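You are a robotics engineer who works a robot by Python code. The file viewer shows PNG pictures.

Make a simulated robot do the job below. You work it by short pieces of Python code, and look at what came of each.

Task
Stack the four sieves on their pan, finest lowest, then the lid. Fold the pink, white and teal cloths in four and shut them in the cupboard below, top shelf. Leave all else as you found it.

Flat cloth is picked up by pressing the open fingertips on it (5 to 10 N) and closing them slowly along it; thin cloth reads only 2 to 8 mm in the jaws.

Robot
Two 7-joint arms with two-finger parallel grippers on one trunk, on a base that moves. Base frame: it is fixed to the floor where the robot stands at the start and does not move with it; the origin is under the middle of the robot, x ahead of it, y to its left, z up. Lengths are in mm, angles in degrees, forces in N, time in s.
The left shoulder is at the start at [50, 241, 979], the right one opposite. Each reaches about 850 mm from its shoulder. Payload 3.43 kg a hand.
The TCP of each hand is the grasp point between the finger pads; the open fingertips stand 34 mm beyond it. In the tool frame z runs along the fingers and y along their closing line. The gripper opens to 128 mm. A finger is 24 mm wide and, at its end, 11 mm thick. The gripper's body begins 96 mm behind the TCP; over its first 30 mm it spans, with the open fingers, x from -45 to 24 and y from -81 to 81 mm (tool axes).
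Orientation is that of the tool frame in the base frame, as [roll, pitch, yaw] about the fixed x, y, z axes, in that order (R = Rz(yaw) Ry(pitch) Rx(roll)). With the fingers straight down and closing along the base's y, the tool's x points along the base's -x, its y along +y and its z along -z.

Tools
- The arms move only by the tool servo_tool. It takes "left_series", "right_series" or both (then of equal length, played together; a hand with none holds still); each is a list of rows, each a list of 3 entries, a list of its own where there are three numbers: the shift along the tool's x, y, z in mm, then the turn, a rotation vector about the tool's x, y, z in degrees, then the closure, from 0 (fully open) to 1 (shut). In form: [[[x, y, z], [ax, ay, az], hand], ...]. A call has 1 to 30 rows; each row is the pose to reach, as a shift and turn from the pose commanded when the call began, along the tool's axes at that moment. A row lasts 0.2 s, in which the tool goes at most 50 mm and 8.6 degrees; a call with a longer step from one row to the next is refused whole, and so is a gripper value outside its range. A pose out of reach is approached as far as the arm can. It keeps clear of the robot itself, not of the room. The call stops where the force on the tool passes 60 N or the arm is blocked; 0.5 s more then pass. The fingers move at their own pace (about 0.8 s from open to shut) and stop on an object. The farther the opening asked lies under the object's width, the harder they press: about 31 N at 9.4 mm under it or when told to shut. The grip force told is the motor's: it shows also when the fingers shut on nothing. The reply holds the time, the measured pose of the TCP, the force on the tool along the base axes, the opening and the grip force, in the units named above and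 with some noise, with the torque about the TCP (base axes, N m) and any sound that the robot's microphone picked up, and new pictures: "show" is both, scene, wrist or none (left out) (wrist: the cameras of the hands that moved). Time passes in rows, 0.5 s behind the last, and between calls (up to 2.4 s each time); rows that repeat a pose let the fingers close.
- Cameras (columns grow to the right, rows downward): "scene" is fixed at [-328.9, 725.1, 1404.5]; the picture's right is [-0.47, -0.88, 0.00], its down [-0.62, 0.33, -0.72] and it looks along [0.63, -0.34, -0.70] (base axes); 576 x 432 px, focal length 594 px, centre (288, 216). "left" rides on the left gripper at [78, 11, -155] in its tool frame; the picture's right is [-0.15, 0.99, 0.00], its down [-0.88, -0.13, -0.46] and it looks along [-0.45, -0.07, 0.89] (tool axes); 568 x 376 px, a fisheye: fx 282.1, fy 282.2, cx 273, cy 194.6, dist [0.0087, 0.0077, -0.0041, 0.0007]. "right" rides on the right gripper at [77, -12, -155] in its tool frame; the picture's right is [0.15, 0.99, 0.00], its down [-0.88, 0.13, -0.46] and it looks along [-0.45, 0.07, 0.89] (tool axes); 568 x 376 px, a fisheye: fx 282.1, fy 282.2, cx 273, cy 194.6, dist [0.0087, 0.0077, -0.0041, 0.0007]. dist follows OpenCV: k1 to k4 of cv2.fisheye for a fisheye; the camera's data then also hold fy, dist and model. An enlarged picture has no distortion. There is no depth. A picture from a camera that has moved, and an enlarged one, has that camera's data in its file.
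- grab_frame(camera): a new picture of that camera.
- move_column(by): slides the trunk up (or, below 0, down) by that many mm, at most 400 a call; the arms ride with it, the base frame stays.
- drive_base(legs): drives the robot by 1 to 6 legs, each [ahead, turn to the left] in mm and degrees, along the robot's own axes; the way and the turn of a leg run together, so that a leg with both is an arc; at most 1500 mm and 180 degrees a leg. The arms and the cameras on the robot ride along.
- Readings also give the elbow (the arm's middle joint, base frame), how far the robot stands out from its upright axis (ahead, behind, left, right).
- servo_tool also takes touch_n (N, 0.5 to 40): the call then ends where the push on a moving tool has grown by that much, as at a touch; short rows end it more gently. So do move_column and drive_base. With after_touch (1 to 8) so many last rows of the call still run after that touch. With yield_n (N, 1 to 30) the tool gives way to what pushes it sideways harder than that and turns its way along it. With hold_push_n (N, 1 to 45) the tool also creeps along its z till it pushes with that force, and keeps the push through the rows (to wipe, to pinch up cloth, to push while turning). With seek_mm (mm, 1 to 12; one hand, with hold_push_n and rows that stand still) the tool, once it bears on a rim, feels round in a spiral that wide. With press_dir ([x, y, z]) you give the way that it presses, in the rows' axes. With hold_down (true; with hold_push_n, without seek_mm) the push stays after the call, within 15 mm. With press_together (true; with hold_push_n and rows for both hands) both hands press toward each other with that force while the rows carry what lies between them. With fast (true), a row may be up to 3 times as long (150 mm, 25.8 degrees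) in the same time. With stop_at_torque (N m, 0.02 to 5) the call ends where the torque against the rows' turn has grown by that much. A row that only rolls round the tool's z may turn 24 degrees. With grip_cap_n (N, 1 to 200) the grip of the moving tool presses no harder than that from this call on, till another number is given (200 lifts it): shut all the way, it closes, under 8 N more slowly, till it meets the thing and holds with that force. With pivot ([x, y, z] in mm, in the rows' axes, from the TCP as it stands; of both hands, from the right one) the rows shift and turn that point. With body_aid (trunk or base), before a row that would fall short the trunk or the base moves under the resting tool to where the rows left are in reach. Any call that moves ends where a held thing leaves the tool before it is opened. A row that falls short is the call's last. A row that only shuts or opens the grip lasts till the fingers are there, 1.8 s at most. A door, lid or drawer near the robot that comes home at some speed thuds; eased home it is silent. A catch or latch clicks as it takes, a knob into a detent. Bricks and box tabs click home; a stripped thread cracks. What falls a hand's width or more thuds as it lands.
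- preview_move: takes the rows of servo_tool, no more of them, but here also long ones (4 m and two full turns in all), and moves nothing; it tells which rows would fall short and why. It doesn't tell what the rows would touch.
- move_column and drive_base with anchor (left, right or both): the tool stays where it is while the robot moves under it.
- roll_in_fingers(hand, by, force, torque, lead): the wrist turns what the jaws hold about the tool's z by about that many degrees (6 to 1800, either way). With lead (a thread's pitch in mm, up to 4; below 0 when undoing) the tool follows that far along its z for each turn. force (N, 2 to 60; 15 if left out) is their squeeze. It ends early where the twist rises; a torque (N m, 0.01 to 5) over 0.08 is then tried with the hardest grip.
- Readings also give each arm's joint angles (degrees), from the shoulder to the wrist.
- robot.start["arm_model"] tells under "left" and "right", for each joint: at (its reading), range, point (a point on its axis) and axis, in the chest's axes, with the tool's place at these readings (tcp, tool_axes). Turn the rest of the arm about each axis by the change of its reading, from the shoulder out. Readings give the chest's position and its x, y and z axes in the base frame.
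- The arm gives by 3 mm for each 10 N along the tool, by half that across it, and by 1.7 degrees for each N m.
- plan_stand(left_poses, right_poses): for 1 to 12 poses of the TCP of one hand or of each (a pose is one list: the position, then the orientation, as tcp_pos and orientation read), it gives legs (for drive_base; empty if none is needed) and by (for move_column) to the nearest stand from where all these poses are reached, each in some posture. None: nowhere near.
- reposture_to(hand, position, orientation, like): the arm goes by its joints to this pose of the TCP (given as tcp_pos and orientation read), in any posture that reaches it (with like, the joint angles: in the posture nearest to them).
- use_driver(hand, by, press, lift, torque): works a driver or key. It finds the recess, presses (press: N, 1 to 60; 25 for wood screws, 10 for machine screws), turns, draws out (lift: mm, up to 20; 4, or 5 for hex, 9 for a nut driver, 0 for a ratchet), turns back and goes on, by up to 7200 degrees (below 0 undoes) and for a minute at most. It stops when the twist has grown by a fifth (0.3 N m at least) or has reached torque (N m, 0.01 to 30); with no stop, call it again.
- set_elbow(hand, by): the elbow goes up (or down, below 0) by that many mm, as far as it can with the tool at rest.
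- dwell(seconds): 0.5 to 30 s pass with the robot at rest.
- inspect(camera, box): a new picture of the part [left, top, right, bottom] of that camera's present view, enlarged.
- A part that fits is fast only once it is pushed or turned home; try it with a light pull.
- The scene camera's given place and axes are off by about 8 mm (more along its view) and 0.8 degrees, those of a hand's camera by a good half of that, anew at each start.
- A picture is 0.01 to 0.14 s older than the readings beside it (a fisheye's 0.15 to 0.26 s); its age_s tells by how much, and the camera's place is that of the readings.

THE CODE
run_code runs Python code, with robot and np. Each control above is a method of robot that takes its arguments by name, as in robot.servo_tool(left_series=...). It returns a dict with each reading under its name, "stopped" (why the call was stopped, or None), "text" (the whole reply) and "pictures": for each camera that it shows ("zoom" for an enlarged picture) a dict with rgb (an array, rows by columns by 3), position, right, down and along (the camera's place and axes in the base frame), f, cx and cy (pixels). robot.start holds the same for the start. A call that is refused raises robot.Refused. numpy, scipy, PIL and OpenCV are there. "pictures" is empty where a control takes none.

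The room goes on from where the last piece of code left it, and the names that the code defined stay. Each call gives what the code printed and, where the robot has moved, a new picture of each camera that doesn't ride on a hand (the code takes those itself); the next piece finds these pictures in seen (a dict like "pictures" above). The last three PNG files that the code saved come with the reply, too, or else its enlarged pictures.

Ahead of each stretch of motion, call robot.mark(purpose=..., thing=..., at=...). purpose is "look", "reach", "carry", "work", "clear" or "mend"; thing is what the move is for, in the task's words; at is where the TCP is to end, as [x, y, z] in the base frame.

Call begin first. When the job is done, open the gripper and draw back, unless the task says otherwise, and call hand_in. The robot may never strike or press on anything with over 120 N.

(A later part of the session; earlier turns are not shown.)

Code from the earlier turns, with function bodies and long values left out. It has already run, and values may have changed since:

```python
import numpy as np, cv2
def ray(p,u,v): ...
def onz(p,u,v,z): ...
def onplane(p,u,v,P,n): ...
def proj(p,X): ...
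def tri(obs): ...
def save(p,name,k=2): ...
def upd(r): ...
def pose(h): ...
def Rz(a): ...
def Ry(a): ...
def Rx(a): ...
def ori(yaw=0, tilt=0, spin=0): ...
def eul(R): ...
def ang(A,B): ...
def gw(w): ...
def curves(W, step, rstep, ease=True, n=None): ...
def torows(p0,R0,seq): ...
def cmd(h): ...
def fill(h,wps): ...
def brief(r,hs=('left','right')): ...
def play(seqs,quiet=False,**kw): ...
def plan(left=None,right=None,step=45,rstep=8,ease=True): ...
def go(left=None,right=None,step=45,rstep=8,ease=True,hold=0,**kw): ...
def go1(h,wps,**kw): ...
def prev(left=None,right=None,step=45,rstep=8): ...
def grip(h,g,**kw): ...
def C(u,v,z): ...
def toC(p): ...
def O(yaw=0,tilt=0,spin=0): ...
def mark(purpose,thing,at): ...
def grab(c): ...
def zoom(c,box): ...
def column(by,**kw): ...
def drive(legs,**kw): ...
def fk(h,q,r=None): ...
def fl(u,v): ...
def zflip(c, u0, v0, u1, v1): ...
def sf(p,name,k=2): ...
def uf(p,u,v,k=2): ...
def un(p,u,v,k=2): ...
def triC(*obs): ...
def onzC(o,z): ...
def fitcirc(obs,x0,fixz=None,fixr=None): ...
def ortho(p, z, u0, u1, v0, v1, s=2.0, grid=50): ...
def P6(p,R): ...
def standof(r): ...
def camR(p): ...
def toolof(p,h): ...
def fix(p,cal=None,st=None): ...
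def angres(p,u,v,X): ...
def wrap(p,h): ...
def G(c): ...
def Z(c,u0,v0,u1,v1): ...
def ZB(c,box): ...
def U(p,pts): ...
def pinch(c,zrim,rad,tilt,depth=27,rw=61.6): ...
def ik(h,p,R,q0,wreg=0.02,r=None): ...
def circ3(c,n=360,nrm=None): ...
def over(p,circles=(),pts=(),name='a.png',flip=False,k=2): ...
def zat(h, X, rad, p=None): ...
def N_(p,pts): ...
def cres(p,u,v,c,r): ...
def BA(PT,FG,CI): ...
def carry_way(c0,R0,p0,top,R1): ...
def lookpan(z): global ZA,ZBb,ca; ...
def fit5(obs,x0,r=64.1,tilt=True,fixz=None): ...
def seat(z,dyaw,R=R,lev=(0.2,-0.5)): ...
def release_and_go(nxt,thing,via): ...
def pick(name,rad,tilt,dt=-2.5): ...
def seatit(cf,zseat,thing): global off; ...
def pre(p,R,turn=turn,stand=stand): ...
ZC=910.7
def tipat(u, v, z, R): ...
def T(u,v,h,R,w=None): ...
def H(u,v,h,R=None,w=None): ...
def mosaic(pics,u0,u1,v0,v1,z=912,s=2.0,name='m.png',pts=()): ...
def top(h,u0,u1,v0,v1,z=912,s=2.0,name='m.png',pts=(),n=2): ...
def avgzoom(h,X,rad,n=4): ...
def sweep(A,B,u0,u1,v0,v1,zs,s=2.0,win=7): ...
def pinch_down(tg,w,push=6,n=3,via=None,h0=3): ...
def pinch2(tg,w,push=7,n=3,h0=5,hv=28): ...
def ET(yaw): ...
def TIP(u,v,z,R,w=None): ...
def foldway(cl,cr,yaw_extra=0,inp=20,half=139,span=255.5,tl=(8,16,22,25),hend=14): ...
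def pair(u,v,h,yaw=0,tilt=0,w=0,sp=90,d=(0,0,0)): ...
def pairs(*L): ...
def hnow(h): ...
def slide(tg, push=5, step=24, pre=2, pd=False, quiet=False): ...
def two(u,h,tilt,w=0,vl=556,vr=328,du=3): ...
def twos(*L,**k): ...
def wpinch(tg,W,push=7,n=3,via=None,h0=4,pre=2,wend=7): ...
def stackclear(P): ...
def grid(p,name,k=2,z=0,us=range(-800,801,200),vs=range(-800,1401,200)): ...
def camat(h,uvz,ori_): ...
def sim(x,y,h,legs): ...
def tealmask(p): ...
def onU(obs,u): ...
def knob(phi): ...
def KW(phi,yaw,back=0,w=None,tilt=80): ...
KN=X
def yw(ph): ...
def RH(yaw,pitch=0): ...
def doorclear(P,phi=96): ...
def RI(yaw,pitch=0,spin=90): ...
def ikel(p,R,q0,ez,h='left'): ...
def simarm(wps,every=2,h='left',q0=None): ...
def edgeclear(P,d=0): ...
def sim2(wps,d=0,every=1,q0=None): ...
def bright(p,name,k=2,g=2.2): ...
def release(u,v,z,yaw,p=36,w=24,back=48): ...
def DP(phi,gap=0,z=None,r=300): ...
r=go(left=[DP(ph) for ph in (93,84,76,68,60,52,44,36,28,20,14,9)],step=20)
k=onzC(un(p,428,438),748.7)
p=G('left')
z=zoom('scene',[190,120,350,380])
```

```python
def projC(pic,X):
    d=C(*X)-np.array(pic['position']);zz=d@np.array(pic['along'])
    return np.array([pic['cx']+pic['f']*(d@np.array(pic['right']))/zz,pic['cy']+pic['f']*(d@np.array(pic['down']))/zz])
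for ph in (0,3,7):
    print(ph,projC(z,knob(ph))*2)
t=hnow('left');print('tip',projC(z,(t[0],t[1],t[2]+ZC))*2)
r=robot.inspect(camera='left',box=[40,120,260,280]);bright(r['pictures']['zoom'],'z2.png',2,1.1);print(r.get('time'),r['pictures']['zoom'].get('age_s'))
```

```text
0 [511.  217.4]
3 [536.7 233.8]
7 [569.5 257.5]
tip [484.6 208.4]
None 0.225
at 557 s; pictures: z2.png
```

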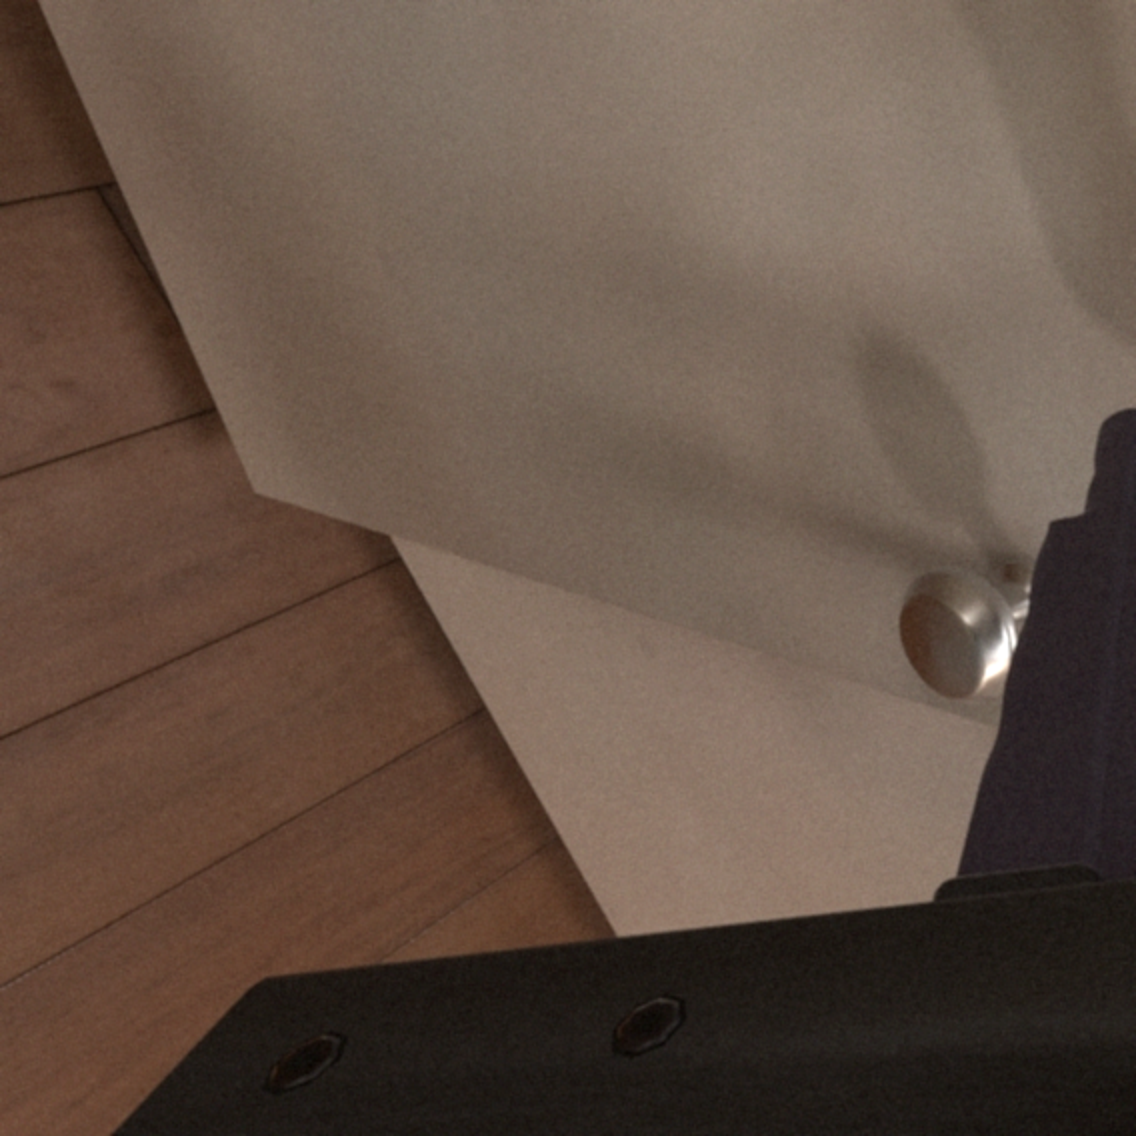

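```python
r=robot.dwell(seconds=1.0);print(r['text'][-300:])
p=G('left');bright(p,'l.png',2,1.2)
s=grab('scene');z=zoom('scene',[190,120,350,380]);save(z,'z.png',2)
```

```text
, -82.6, 97.8, 56.0]
right_elbow: [152.0, -426.0, 981.0]
trunk travel left (down, up): [-148.0, 253.0]
robot x, y, heading: [-154.1, 32.5, 24.0]
stands out: [610.0, 280.0, 530.0, 610.0]
chest position: [-156.5, 37.0, 976.9]
chest axes: [[0.9146, 0.4044, 0.0], [-0.4044, 0.9146, 0.0], [0.0, 0.0, 1.0]]
at 558 s; pictures: scene, l.png, z.png
```

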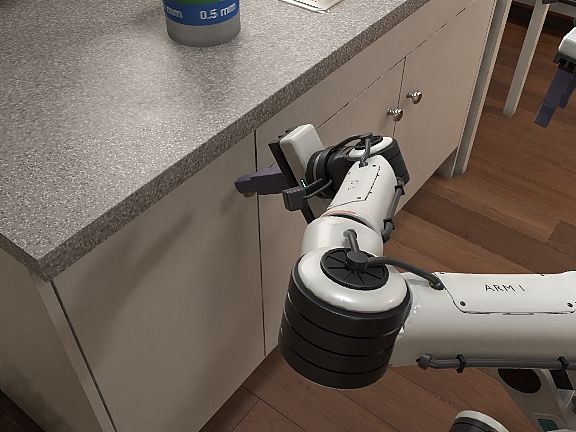

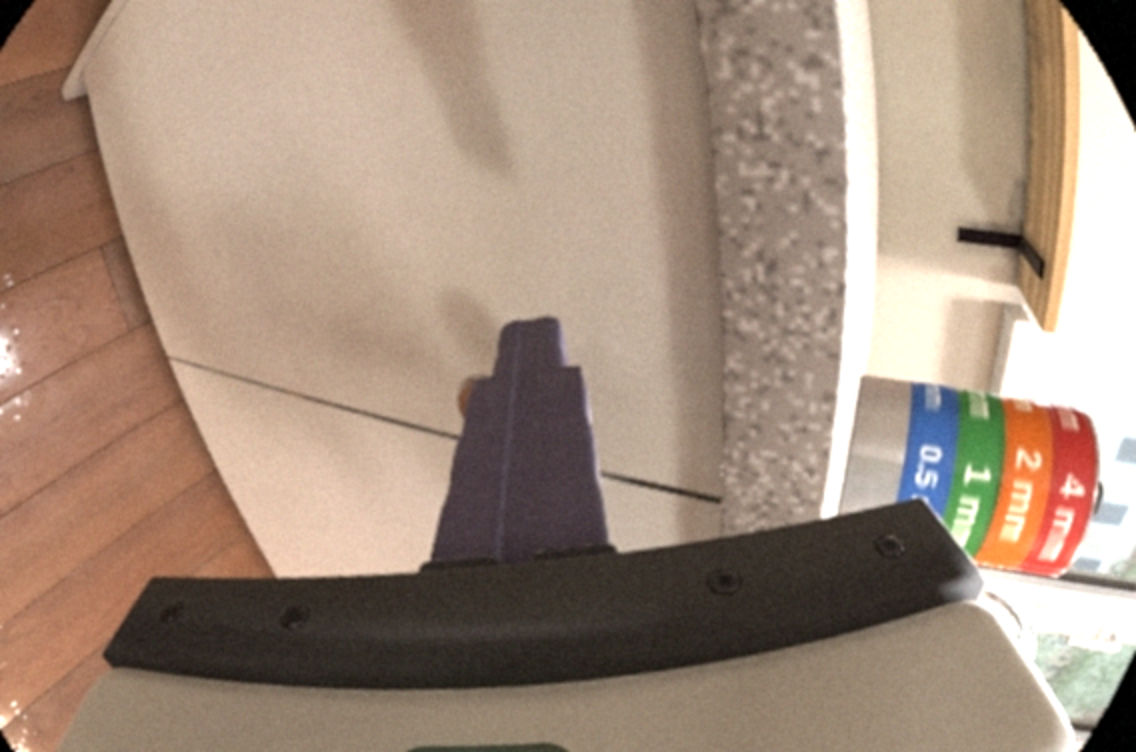

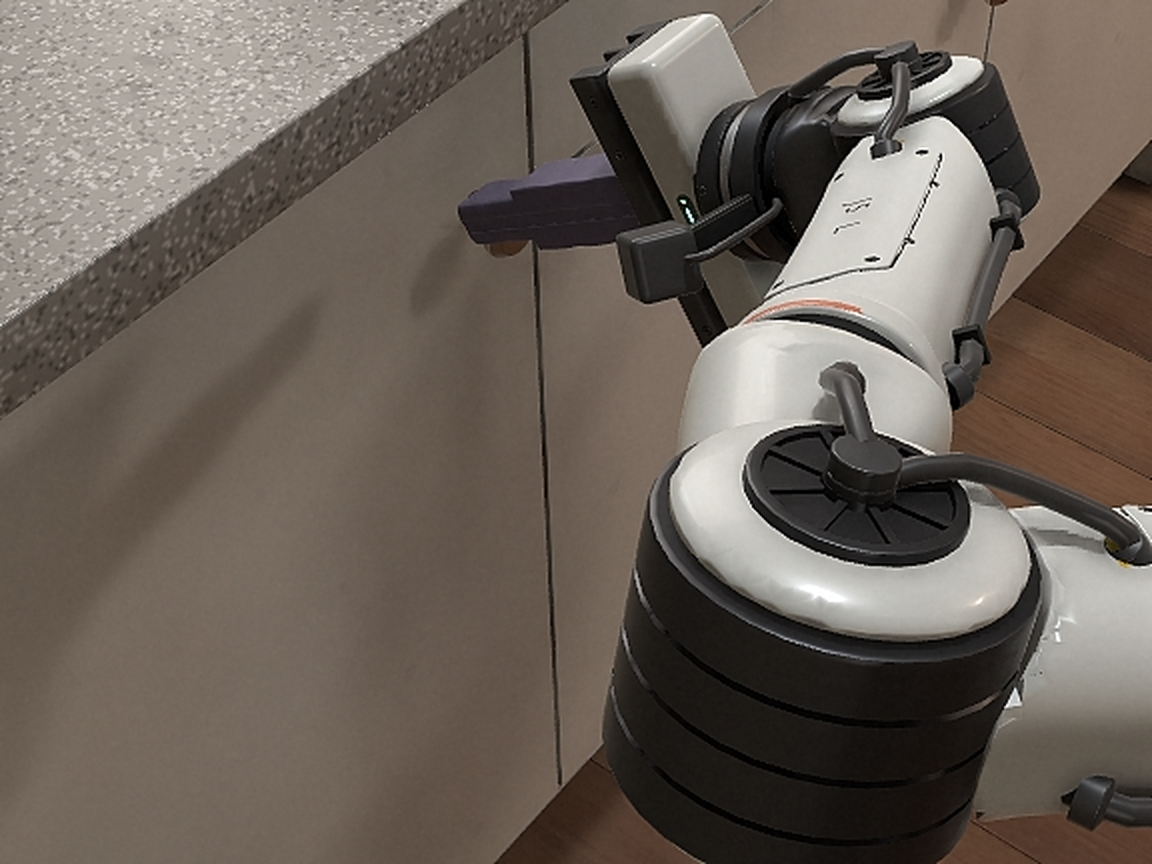

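```python
wf=[TIP(395,285,860,RH(0,42),100)]
print(prev(left=wf)['text'][:120])
mark('clear','cupboard door',wf[0][0])
r=go(left=wf,step=30,hold=1)
p=G('left');bright(p,'l.png',2,1.0)
zz=zat('left',(715,102,1000),150);save(zz,'z.png',1) if zz is not None else None
s=grab('scene');save(s,'s.png',2)
```

```text
4 rows: every row is in reach
every row is in reach
  left uvz [368.8 285.3 882.6] ori [131.8, 0.1, 114.9] F [-1.5, -0.2, 0.0] w 100.4 gf 0.2 q [123, 52, -112, 133, 59, -73, -1] elb [ 107.  570. 1084.]
  > left joints allow a turn about the tool's z of: [180.0, -180.0]
at 559 s; pictures: scene, l.png, z.png, s.png
```

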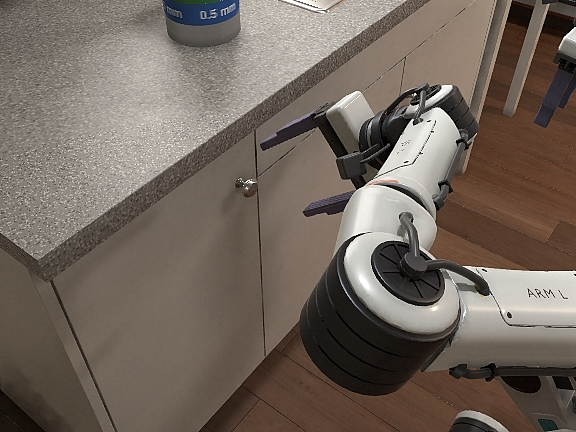

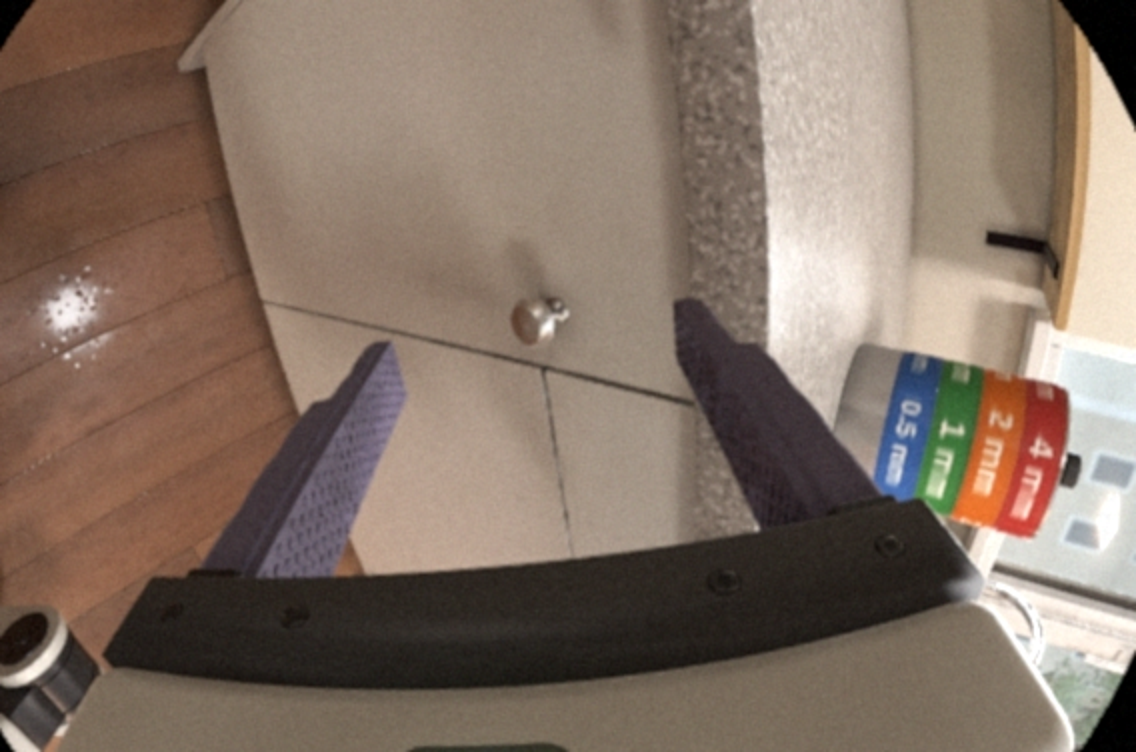

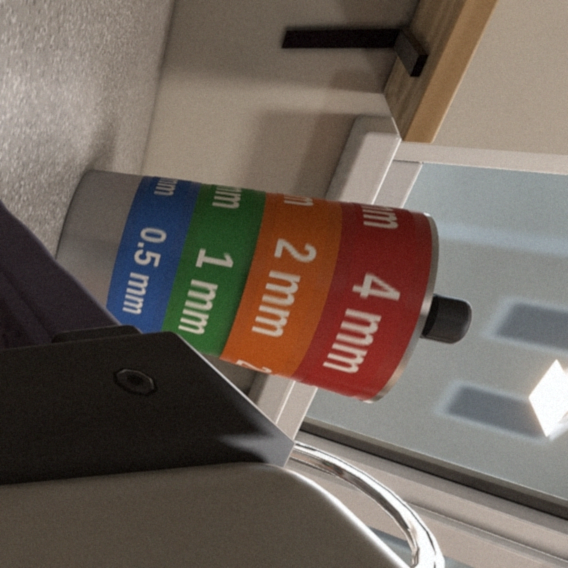

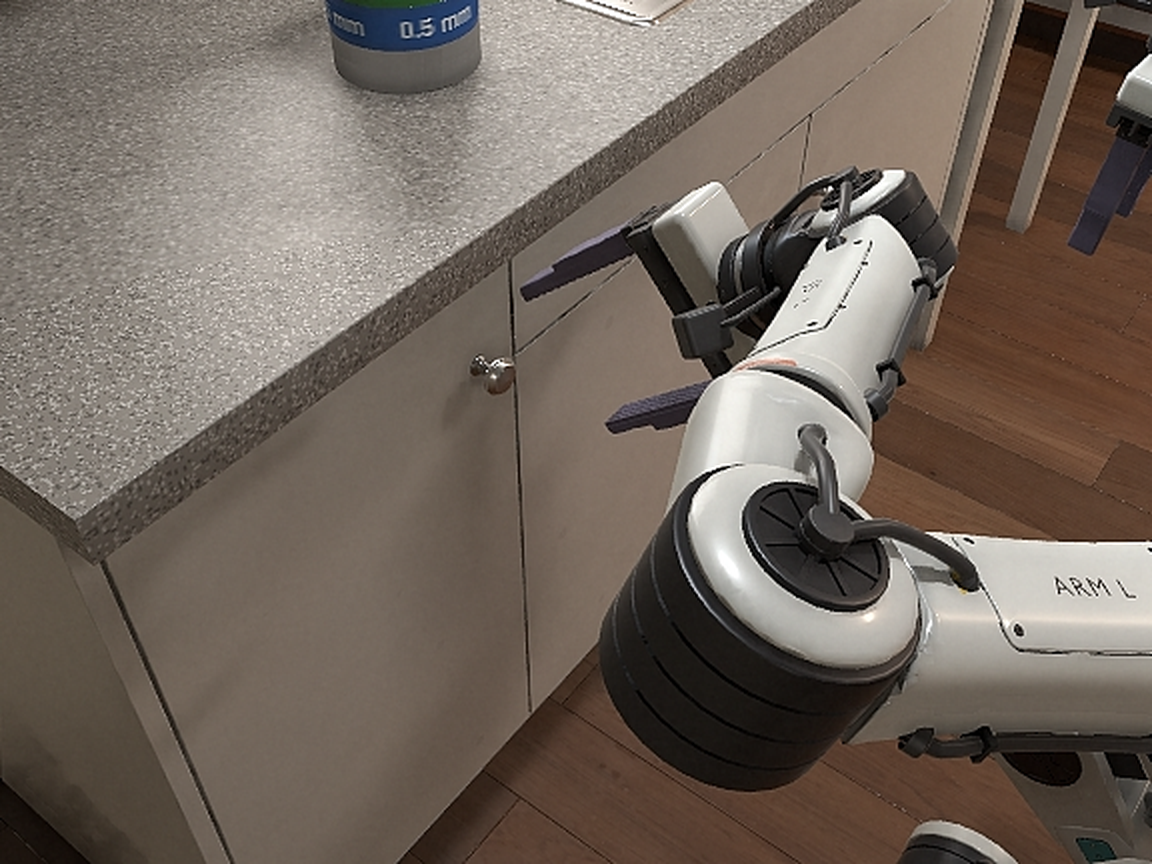

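Request:
hand_in()

```text
Handed in.
```

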